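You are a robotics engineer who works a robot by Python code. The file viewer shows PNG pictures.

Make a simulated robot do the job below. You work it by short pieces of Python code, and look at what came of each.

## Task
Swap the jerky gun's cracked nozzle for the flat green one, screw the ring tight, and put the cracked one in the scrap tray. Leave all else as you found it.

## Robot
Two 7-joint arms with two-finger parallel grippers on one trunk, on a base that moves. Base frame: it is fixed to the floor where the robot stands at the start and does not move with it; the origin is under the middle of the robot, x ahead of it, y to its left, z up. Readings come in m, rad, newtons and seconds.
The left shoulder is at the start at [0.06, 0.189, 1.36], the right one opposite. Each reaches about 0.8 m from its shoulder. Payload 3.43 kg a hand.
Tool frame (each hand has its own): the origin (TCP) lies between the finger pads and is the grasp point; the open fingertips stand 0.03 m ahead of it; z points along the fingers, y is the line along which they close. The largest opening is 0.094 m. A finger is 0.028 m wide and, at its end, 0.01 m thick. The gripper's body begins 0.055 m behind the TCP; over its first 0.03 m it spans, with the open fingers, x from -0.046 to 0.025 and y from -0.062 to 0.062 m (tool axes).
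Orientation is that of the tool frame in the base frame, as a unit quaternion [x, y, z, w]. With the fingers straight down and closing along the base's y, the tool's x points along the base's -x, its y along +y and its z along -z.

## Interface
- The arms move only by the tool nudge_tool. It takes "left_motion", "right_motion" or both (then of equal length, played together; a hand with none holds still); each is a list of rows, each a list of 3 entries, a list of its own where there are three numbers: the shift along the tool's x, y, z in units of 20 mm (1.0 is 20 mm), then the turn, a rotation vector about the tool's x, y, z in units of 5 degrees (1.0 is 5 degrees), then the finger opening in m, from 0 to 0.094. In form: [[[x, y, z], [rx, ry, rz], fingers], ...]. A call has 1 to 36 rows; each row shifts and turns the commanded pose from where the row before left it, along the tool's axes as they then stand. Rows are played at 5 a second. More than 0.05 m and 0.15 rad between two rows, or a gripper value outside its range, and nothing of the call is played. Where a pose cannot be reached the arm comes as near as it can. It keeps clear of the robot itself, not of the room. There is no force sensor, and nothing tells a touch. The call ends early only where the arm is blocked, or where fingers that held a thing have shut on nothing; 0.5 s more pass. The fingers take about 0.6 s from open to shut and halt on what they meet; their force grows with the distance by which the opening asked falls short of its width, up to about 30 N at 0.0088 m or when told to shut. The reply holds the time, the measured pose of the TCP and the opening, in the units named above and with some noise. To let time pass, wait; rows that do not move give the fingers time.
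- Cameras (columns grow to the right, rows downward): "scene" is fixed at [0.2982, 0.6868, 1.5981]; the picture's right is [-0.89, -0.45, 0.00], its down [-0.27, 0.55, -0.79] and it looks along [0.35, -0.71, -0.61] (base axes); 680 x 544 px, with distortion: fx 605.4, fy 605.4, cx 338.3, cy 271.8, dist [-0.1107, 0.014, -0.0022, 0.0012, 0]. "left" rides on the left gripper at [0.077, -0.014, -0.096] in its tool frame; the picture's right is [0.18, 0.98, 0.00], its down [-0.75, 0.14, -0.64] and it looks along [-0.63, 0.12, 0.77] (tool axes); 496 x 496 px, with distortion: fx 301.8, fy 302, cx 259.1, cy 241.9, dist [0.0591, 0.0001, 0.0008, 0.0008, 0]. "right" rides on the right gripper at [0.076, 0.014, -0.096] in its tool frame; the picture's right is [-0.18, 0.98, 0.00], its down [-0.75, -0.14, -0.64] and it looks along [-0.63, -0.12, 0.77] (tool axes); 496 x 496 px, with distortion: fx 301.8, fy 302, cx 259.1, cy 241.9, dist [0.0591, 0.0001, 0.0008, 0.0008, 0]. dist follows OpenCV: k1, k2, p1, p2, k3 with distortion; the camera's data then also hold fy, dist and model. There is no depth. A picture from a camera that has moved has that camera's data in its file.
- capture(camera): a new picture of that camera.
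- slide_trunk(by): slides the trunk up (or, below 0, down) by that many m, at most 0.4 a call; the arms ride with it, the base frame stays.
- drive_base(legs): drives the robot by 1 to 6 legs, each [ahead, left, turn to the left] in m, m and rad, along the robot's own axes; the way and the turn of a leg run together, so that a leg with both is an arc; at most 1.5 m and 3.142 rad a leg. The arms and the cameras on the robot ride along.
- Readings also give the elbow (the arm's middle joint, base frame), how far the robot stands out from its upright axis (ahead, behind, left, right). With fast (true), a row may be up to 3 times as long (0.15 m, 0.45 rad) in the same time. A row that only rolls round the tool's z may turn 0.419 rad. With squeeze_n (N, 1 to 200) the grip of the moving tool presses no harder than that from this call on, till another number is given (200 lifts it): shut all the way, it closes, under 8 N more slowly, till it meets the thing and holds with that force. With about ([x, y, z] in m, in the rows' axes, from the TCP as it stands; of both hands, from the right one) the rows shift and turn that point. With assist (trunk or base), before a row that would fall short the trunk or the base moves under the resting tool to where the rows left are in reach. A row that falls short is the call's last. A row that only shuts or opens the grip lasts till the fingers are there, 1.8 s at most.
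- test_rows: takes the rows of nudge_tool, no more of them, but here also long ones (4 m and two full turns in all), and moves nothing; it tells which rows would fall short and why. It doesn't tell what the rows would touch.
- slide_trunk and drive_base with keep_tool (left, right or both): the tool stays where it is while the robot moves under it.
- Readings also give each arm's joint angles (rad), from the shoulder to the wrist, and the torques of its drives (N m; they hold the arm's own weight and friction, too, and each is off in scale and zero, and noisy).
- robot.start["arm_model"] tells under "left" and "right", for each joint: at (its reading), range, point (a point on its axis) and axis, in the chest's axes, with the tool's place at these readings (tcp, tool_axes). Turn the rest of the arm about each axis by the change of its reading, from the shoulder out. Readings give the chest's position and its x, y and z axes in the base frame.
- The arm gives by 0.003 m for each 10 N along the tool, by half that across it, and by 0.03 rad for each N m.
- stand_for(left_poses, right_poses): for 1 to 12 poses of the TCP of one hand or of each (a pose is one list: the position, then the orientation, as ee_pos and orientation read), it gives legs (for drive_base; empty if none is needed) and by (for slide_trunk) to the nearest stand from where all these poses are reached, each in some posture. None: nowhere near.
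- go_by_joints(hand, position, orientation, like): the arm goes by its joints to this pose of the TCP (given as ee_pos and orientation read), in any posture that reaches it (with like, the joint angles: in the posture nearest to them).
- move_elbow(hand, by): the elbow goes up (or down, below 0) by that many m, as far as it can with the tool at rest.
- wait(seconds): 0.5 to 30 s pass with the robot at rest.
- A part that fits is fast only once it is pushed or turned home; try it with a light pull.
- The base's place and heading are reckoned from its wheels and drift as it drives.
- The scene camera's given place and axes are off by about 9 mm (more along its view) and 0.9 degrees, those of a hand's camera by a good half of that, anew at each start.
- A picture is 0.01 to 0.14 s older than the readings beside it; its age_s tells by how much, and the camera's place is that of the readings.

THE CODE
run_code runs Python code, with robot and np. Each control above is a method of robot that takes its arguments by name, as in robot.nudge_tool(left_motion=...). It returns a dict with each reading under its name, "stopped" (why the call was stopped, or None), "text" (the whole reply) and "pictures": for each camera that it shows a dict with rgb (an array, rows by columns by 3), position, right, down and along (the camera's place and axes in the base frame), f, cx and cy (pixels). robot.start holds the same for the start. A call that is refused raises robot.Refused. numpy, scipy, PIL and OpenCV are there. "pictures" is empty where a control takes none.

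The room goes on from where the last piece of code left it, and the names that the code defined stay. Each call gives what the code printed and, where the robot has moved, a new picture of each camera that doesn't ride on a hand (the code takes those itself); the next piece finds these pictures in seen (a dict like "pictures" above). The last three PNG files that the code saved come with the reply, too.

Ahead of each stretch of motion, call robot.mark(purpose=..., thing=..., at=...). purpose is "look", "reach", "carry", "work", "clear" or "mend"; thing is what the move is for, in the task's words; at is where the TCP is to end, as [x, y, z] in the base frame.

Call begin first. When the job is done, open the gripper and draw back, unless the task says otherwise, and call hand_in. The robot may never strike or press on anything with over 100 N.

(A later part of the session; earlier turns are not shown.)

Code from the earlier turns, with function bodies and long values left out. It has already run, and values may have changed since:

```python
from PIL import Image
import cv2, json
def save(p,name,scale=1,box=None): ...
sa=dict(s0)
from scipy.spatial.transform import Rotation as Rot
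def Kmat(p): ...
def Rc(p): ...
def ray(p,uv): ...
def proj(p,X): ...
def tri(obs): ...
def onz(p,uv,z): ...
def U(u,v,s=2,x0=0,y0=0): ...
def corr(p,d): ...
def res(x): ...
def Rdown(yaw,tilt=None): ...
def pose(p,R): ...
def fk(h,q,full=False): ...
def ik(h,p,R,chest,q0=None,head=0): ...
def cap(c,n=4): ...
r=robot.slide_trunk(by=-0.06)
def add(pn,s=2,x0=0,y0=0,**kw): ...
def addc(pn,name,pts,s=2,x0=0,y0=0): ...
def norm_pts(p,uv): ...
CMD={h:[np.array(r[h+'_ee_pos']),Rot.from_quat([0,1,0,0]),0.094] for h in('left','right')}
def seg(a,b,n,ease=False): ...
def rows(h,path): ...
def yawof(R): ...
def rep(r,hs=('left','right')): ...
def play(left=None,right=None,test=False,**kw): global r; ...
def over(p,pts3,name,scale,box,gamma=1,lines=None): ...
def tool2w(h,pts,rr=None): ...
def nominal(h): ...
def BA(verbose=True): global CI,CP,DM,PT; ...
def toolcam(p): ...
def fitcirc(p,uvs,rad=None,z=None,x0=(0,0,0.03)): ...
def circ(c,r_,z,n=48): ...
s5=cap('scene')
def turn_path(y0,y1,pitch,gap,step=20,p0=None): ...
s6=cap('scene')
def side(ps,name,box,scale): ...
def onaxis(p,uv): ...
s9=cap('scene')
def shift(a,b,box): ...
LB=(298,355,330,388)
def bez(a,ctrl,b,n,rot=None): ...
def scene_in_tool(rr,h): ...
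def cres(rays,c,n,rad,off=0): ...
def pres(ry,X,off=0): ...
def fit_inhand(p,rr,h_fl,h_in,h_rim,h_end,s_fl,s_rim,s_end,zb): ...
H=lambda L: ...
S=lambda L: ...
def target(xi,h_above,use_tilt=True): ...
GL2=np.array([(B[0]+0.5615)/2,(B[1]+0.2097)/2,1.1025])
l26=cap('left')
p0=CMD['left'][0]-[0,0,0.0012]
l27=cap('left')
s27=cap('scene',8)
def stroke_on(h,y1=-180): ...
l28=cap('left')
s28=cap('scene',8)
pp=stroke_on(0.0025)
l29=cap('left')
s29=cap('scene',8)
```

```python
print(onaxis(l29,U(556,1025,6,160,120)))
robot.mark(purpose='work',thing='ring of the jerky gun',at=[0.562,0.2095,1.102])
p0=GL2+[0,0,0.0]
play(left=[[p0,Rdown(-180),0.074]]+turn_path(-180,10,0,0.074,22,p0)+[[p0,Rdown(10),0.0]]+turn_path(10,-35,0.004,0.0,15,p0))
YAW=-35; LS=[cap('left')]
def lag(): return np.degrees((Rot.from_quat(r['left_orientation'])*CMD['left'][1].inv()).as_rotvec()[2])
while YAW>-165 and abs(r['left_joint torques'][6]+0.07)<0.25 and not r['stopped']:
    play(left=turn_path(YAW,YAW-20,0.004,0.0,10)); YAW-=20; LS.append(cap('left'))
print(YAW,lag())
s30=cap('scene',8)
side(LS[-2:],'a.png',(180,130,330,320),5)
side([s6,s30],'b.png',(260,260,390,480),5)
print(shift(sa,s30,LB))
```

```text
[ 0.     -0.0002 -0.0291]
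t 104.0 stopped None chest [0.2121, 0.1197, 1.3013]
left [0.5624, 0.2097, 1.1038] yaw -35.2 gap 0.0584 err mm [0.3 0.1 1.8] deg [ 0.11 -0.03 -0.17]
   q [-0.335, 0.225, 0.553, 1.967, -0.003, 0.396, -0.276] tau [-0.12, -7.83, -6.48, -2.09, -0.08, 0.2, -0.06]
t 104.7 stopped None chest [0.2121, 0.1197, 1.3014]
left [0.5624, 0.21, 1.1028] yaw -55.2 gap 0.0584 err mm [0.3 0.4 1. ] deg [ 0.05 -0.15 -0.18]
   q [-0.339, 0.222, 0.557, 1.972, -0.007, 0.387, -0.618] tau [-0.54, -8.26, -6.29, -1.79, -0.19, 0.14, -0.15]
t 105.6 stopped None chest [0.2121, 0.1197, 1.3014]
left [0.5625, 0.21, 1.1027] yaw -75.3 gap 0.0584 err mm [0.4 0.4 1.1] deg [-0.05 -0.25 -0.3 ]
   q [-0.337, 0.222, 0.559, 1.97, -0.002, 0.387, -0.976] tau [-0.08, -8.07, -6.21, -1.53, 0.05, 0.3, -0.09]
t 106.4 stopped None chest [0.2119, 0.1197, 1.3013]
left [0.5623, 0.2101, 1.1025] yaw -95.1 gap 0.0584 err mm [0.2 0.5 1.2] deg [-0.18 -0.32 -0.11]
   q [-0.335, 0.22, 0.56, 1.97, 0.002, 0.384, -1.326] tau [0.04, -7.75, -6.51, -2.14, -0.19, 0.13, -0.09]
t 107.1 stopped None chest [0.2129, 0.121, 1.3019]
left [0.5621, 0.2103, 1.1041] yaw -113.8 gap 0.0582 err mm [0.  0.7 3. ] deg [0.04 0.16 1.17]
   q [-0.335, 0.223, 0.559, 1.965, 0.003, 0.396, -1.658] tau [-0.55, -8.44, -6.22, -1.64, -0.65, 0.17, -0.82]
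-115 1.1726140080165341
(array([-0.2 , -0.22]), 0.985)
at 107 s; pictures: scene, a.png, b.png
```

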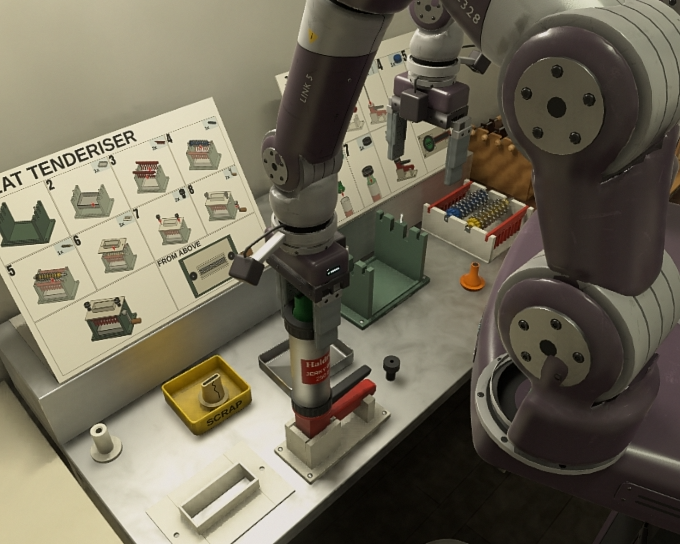

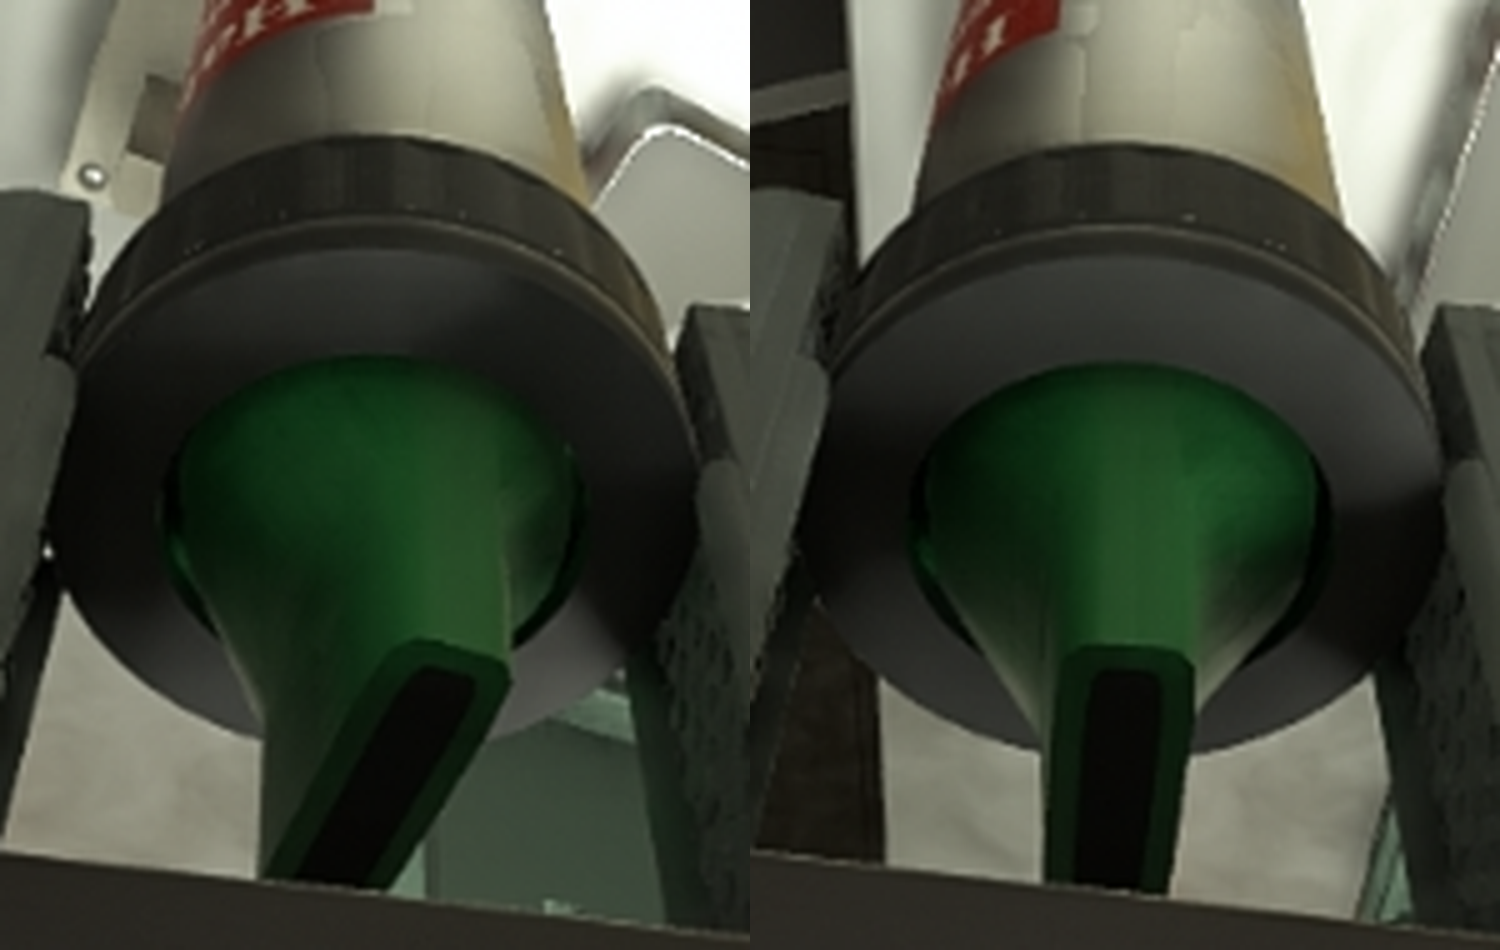

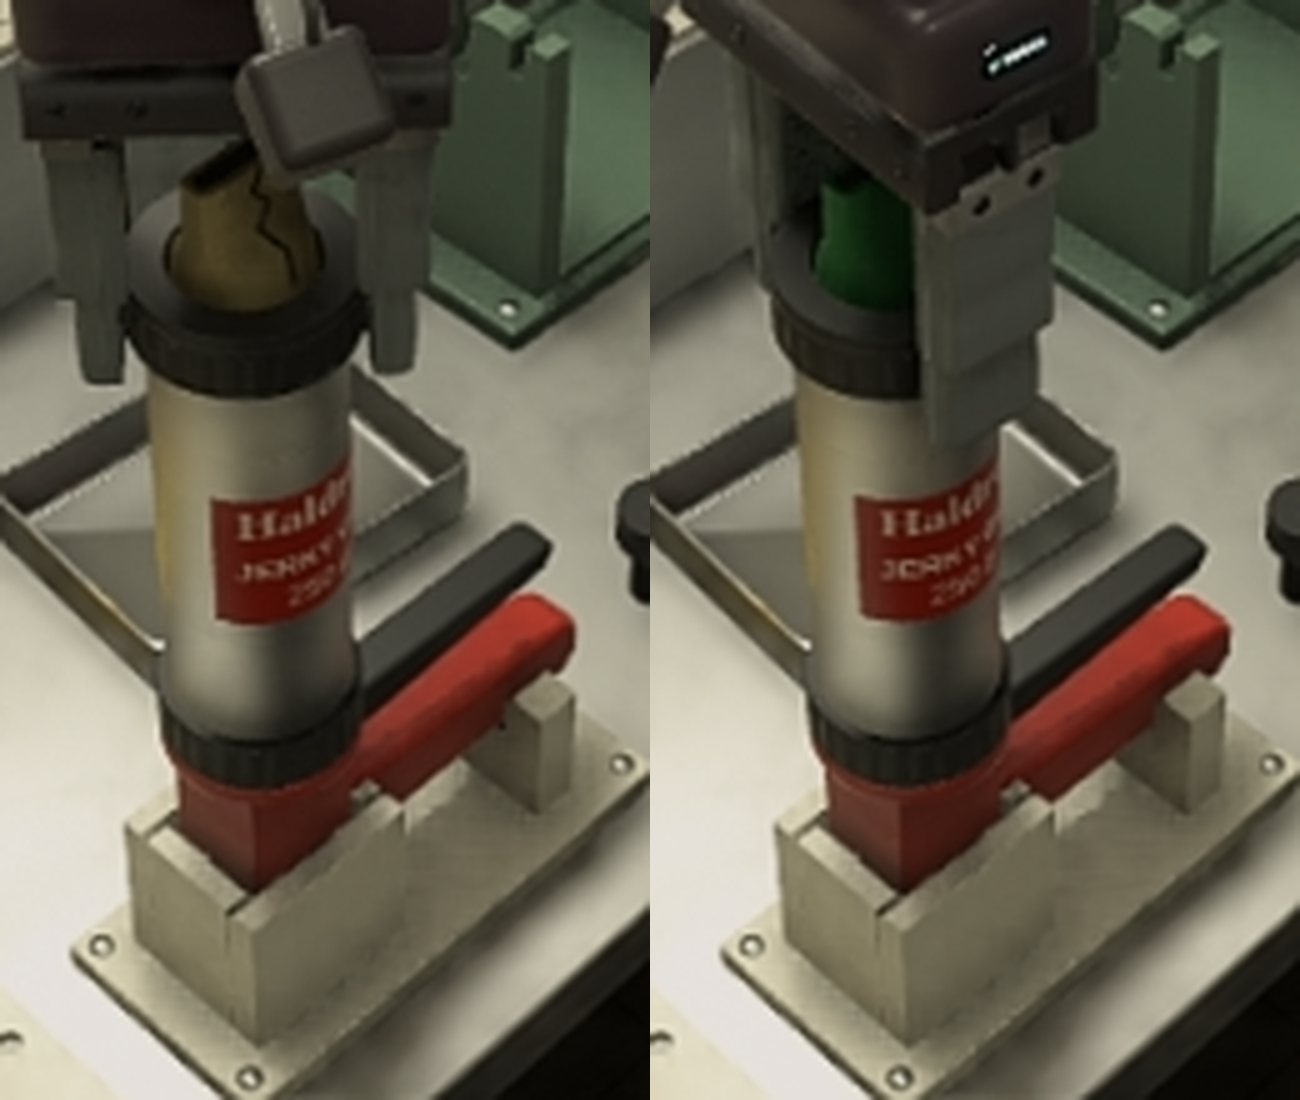

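```python
play(left=turn_path(YAW,YAW-8,0.0,0.0,4)); YAW-=8; LS.append(cap('left',8))
def unwrap(p):
    tc=toolcam(p); a=np.radians(np.arange(-60,60,0.125)); zs=np.arange(0.002,0.024,0.0002)
    X=np.array([[0.0297*np.cos(t),0.0297*np.sin(t),z] for z in zs for t in a]); uv=proj(tc,X).reshape(len(zs),len(a),2).astype(np.float32)
    g=cv2.remap(cv2.cvtColor(p['rgb'],cv2.COLOR_RGB2GRAY),uv[...,0],uv[...,1],cv2.INTER_CUBIC).astype(float)
    m=np.median(g[35:75]); return np.clip((g-m)*7+128,0,255).astype(np.uint8)
Image.fromarray(np.concatenate([unwrap(p) for p in LS[-4:]],0)).resize((1440,880)).save('a.png')
s31=cap('scene',8); print(shift(sa,s31,LB))
side(LS[-2:],'b.png',(180,130,330,320),5)
```

```text
t 107.9 stopped None chest [0.2127, 0.1209, 1.3019]
left [0.5619, 0.2104, 1.1039] yaw -121.0 gap 0.0581 err mm [-0.2  0.8  2.8] deg [0.1  0.05 1.98]
   q [-0.335, 0.222, 0.56, 1.965, 0.0, 0.393, -1.777] tau [-1.52, -8.19, -6.18, -1.67, -1.13, 0.27, -1.37]
(array([-0.1 , -0.18]), 0.984)
at 108 s; pictures: scene, a.png, b.png
```

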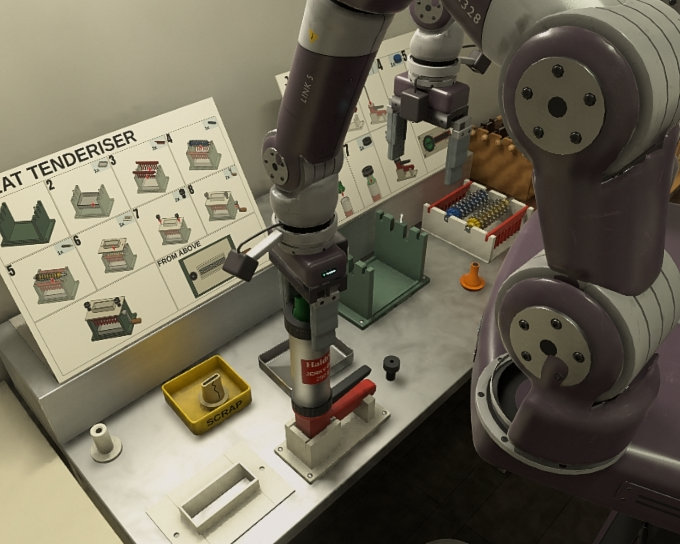

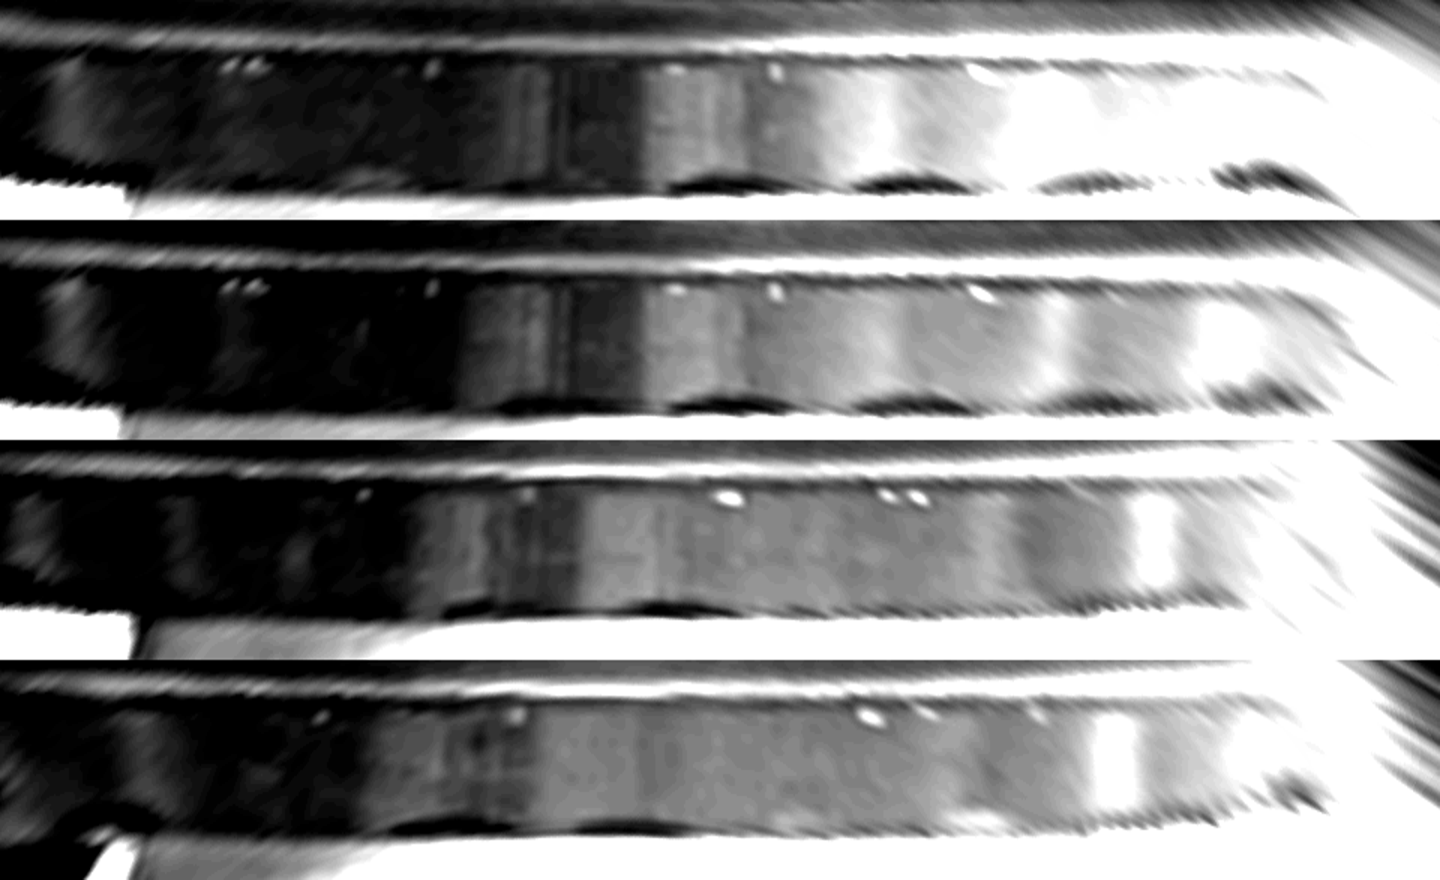

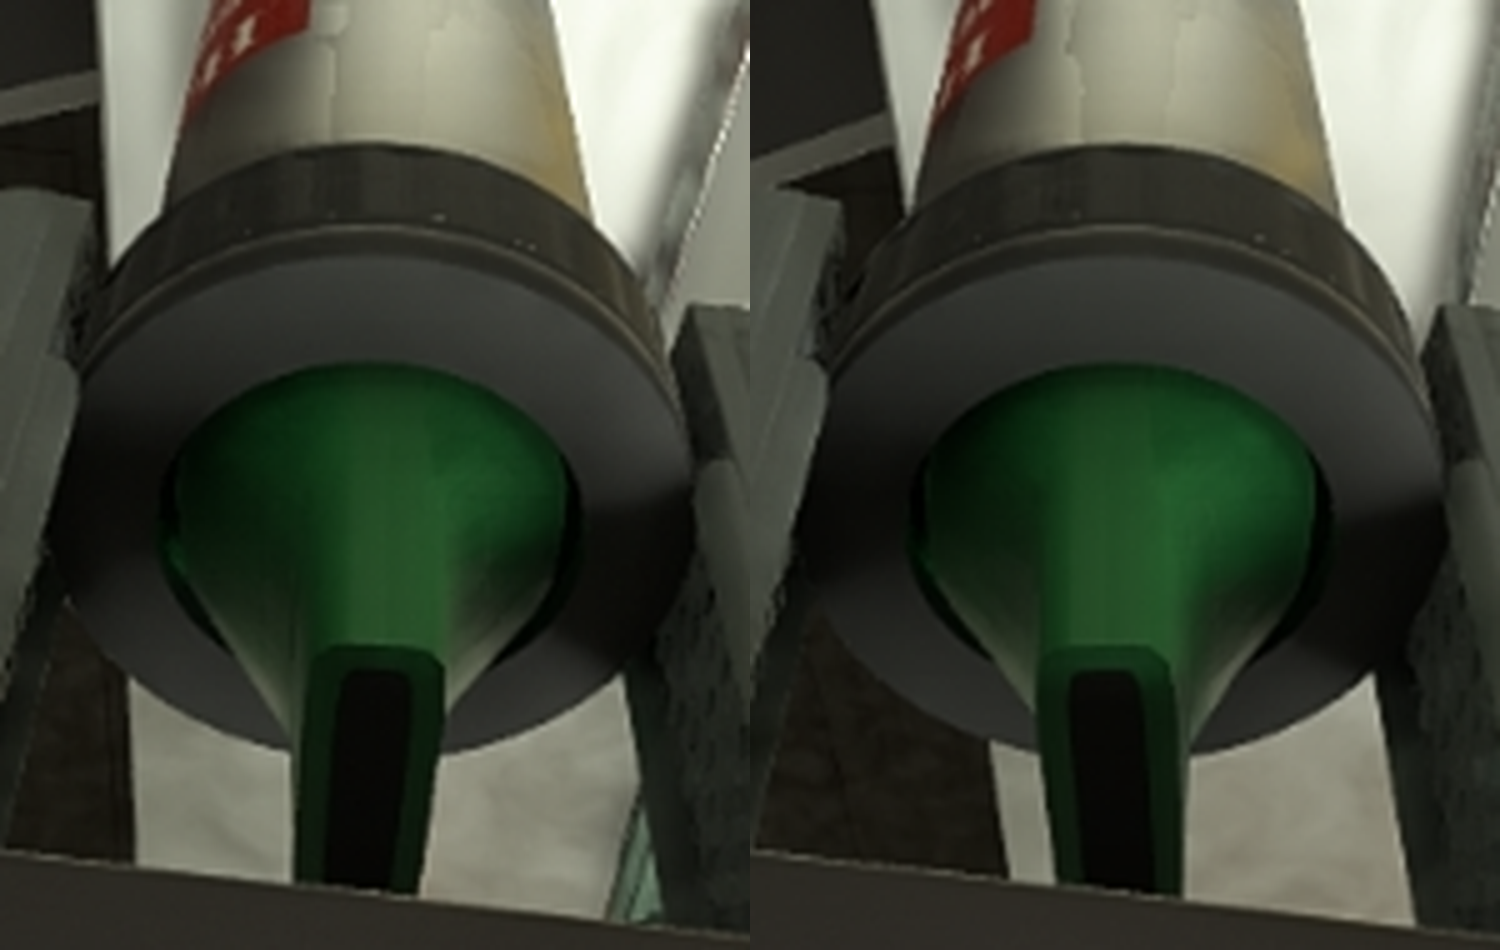

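```python
robot.mark(purpose='clear',thing='ring of the jerky gun',at=[0.56,0.29,1.22])
P,R,_=CMD['left']; a=[P,R,0.094]
play(left=[a]+bez(a,[[P[0],P[1],1.21],[P[0],P[1],1.22]],[[0.56,0.29,1.22],R,0.094],8))
l32=cap('left',8); s32=cap('scene',8)
print(shift(sa,s32,LB))
side([sa,s32],'a.png',(260,260,400,490),5)
save(l32,'l.png',2)
side([sa,s32],'b.png',(60,180,540,544),2)
```

```text
t 110.4 stopped None chest [0.212, 0.1221, 1.3017]
left [0.5582, 0.2911, 1.2227] yaw -123.1 gap 0.0939 err mm [-1.8  1.1  2.7] deg [-0.16  0.05 -0.13]
   q [-0.068, -0.049, 0.38, 2.051, 0.003, 0.759, -2.082] tau [-0.28, -5.84, -7.14, -4.28, -0.12, 0.02, -0.08]
(array([-0.11, -0.38]), 0.989)
at 110 s; pictures: scene, a.png, l.png, b.png
```

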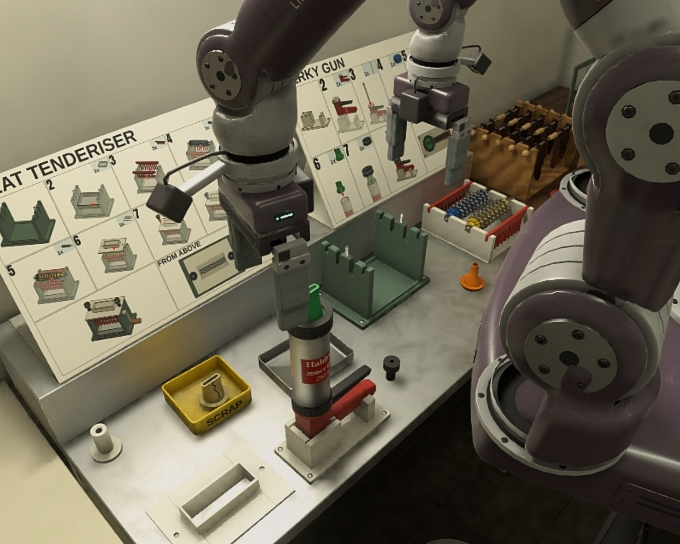

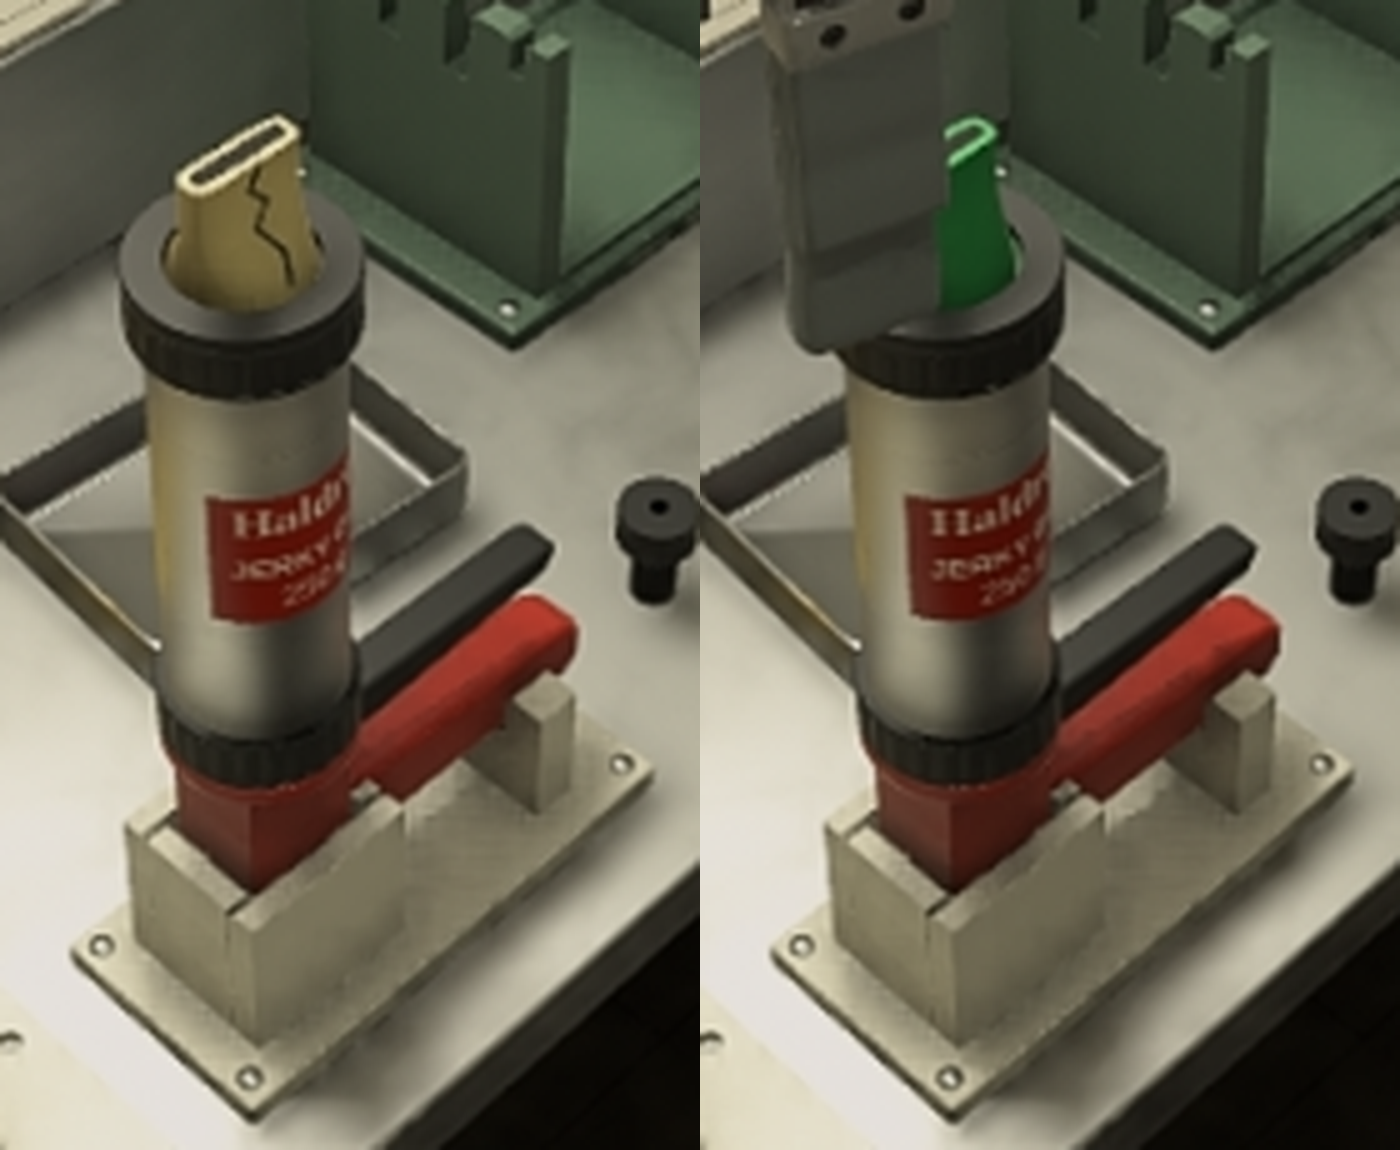

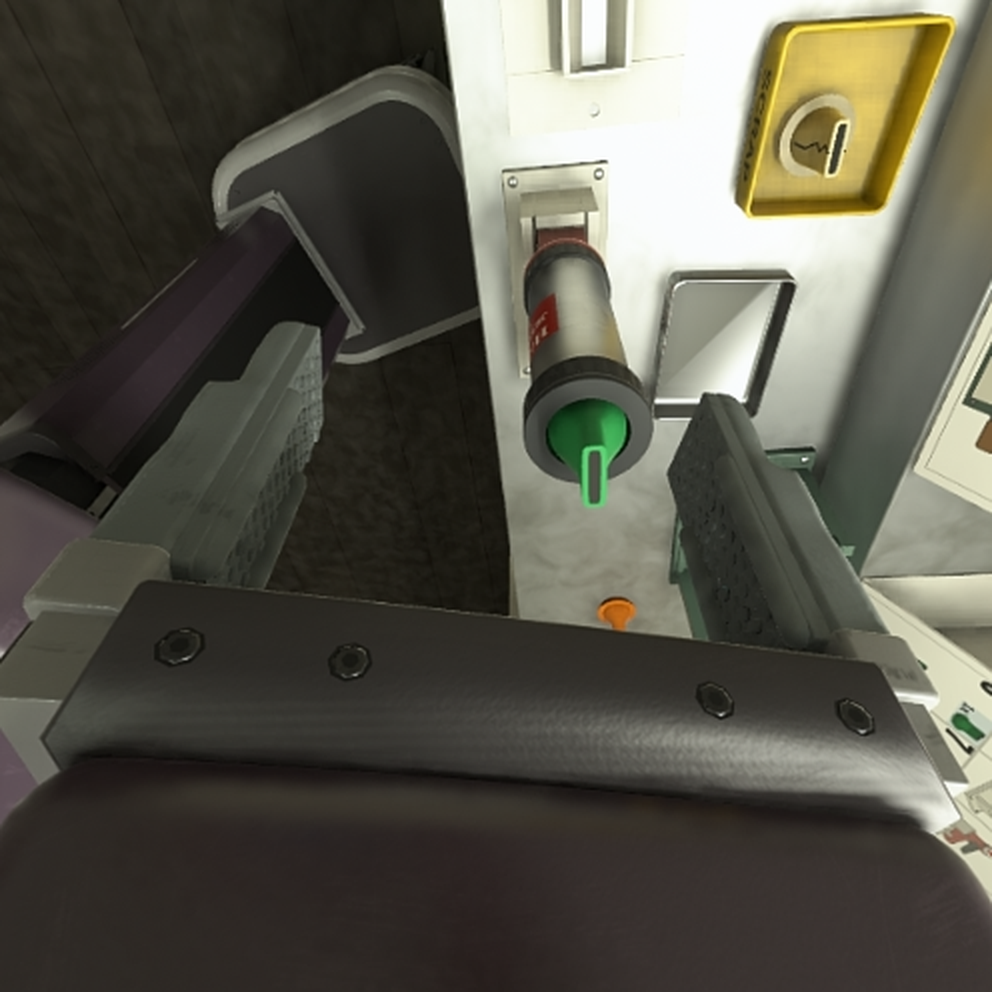

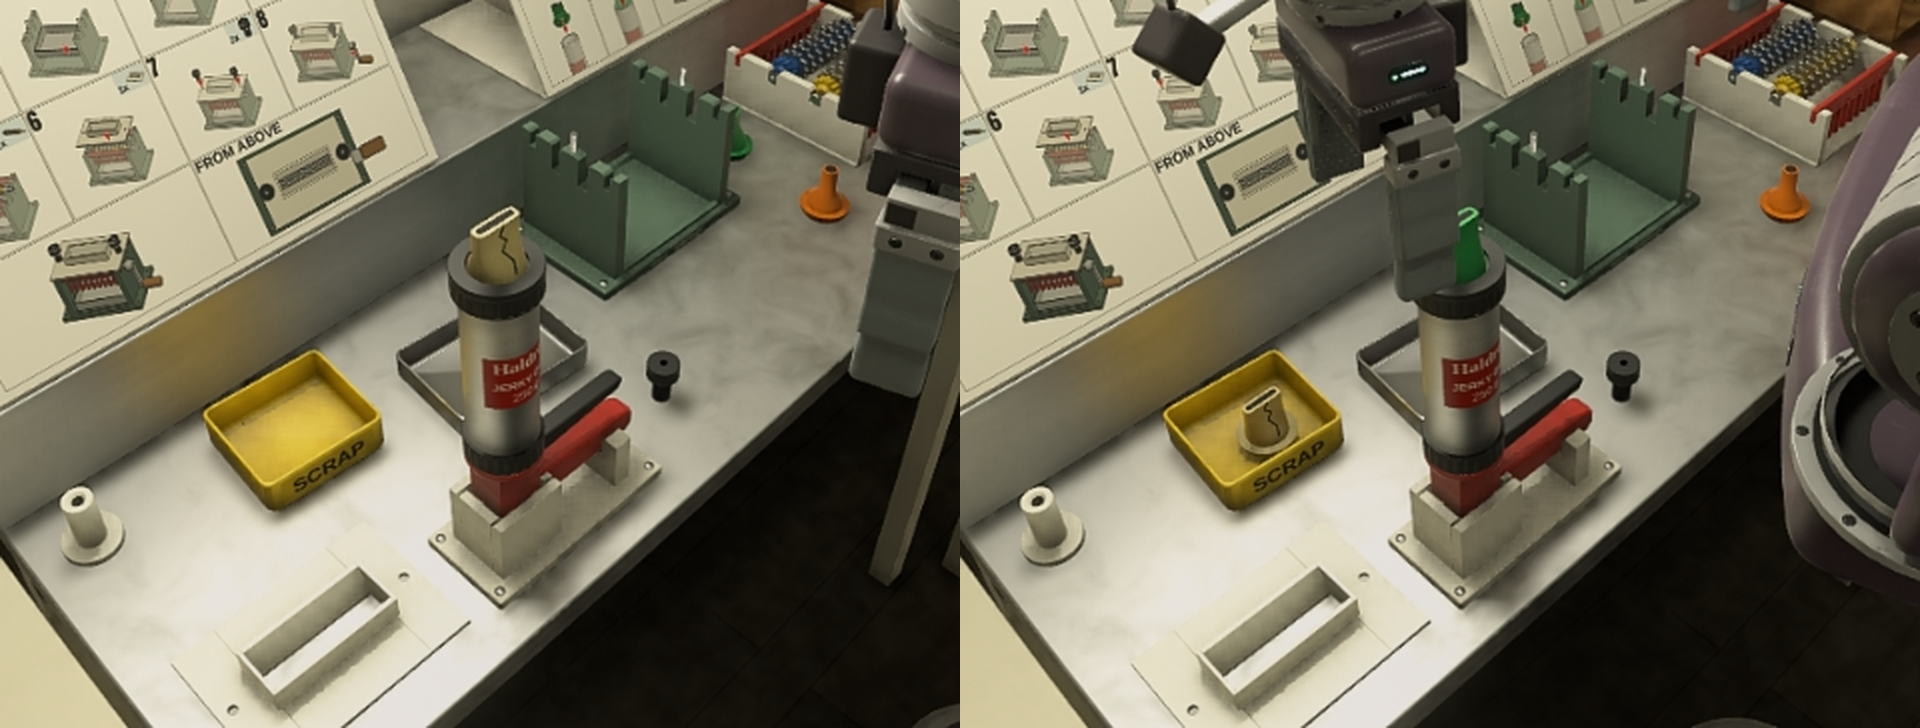

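Request:
hand_in()

```text
Handed in.
```

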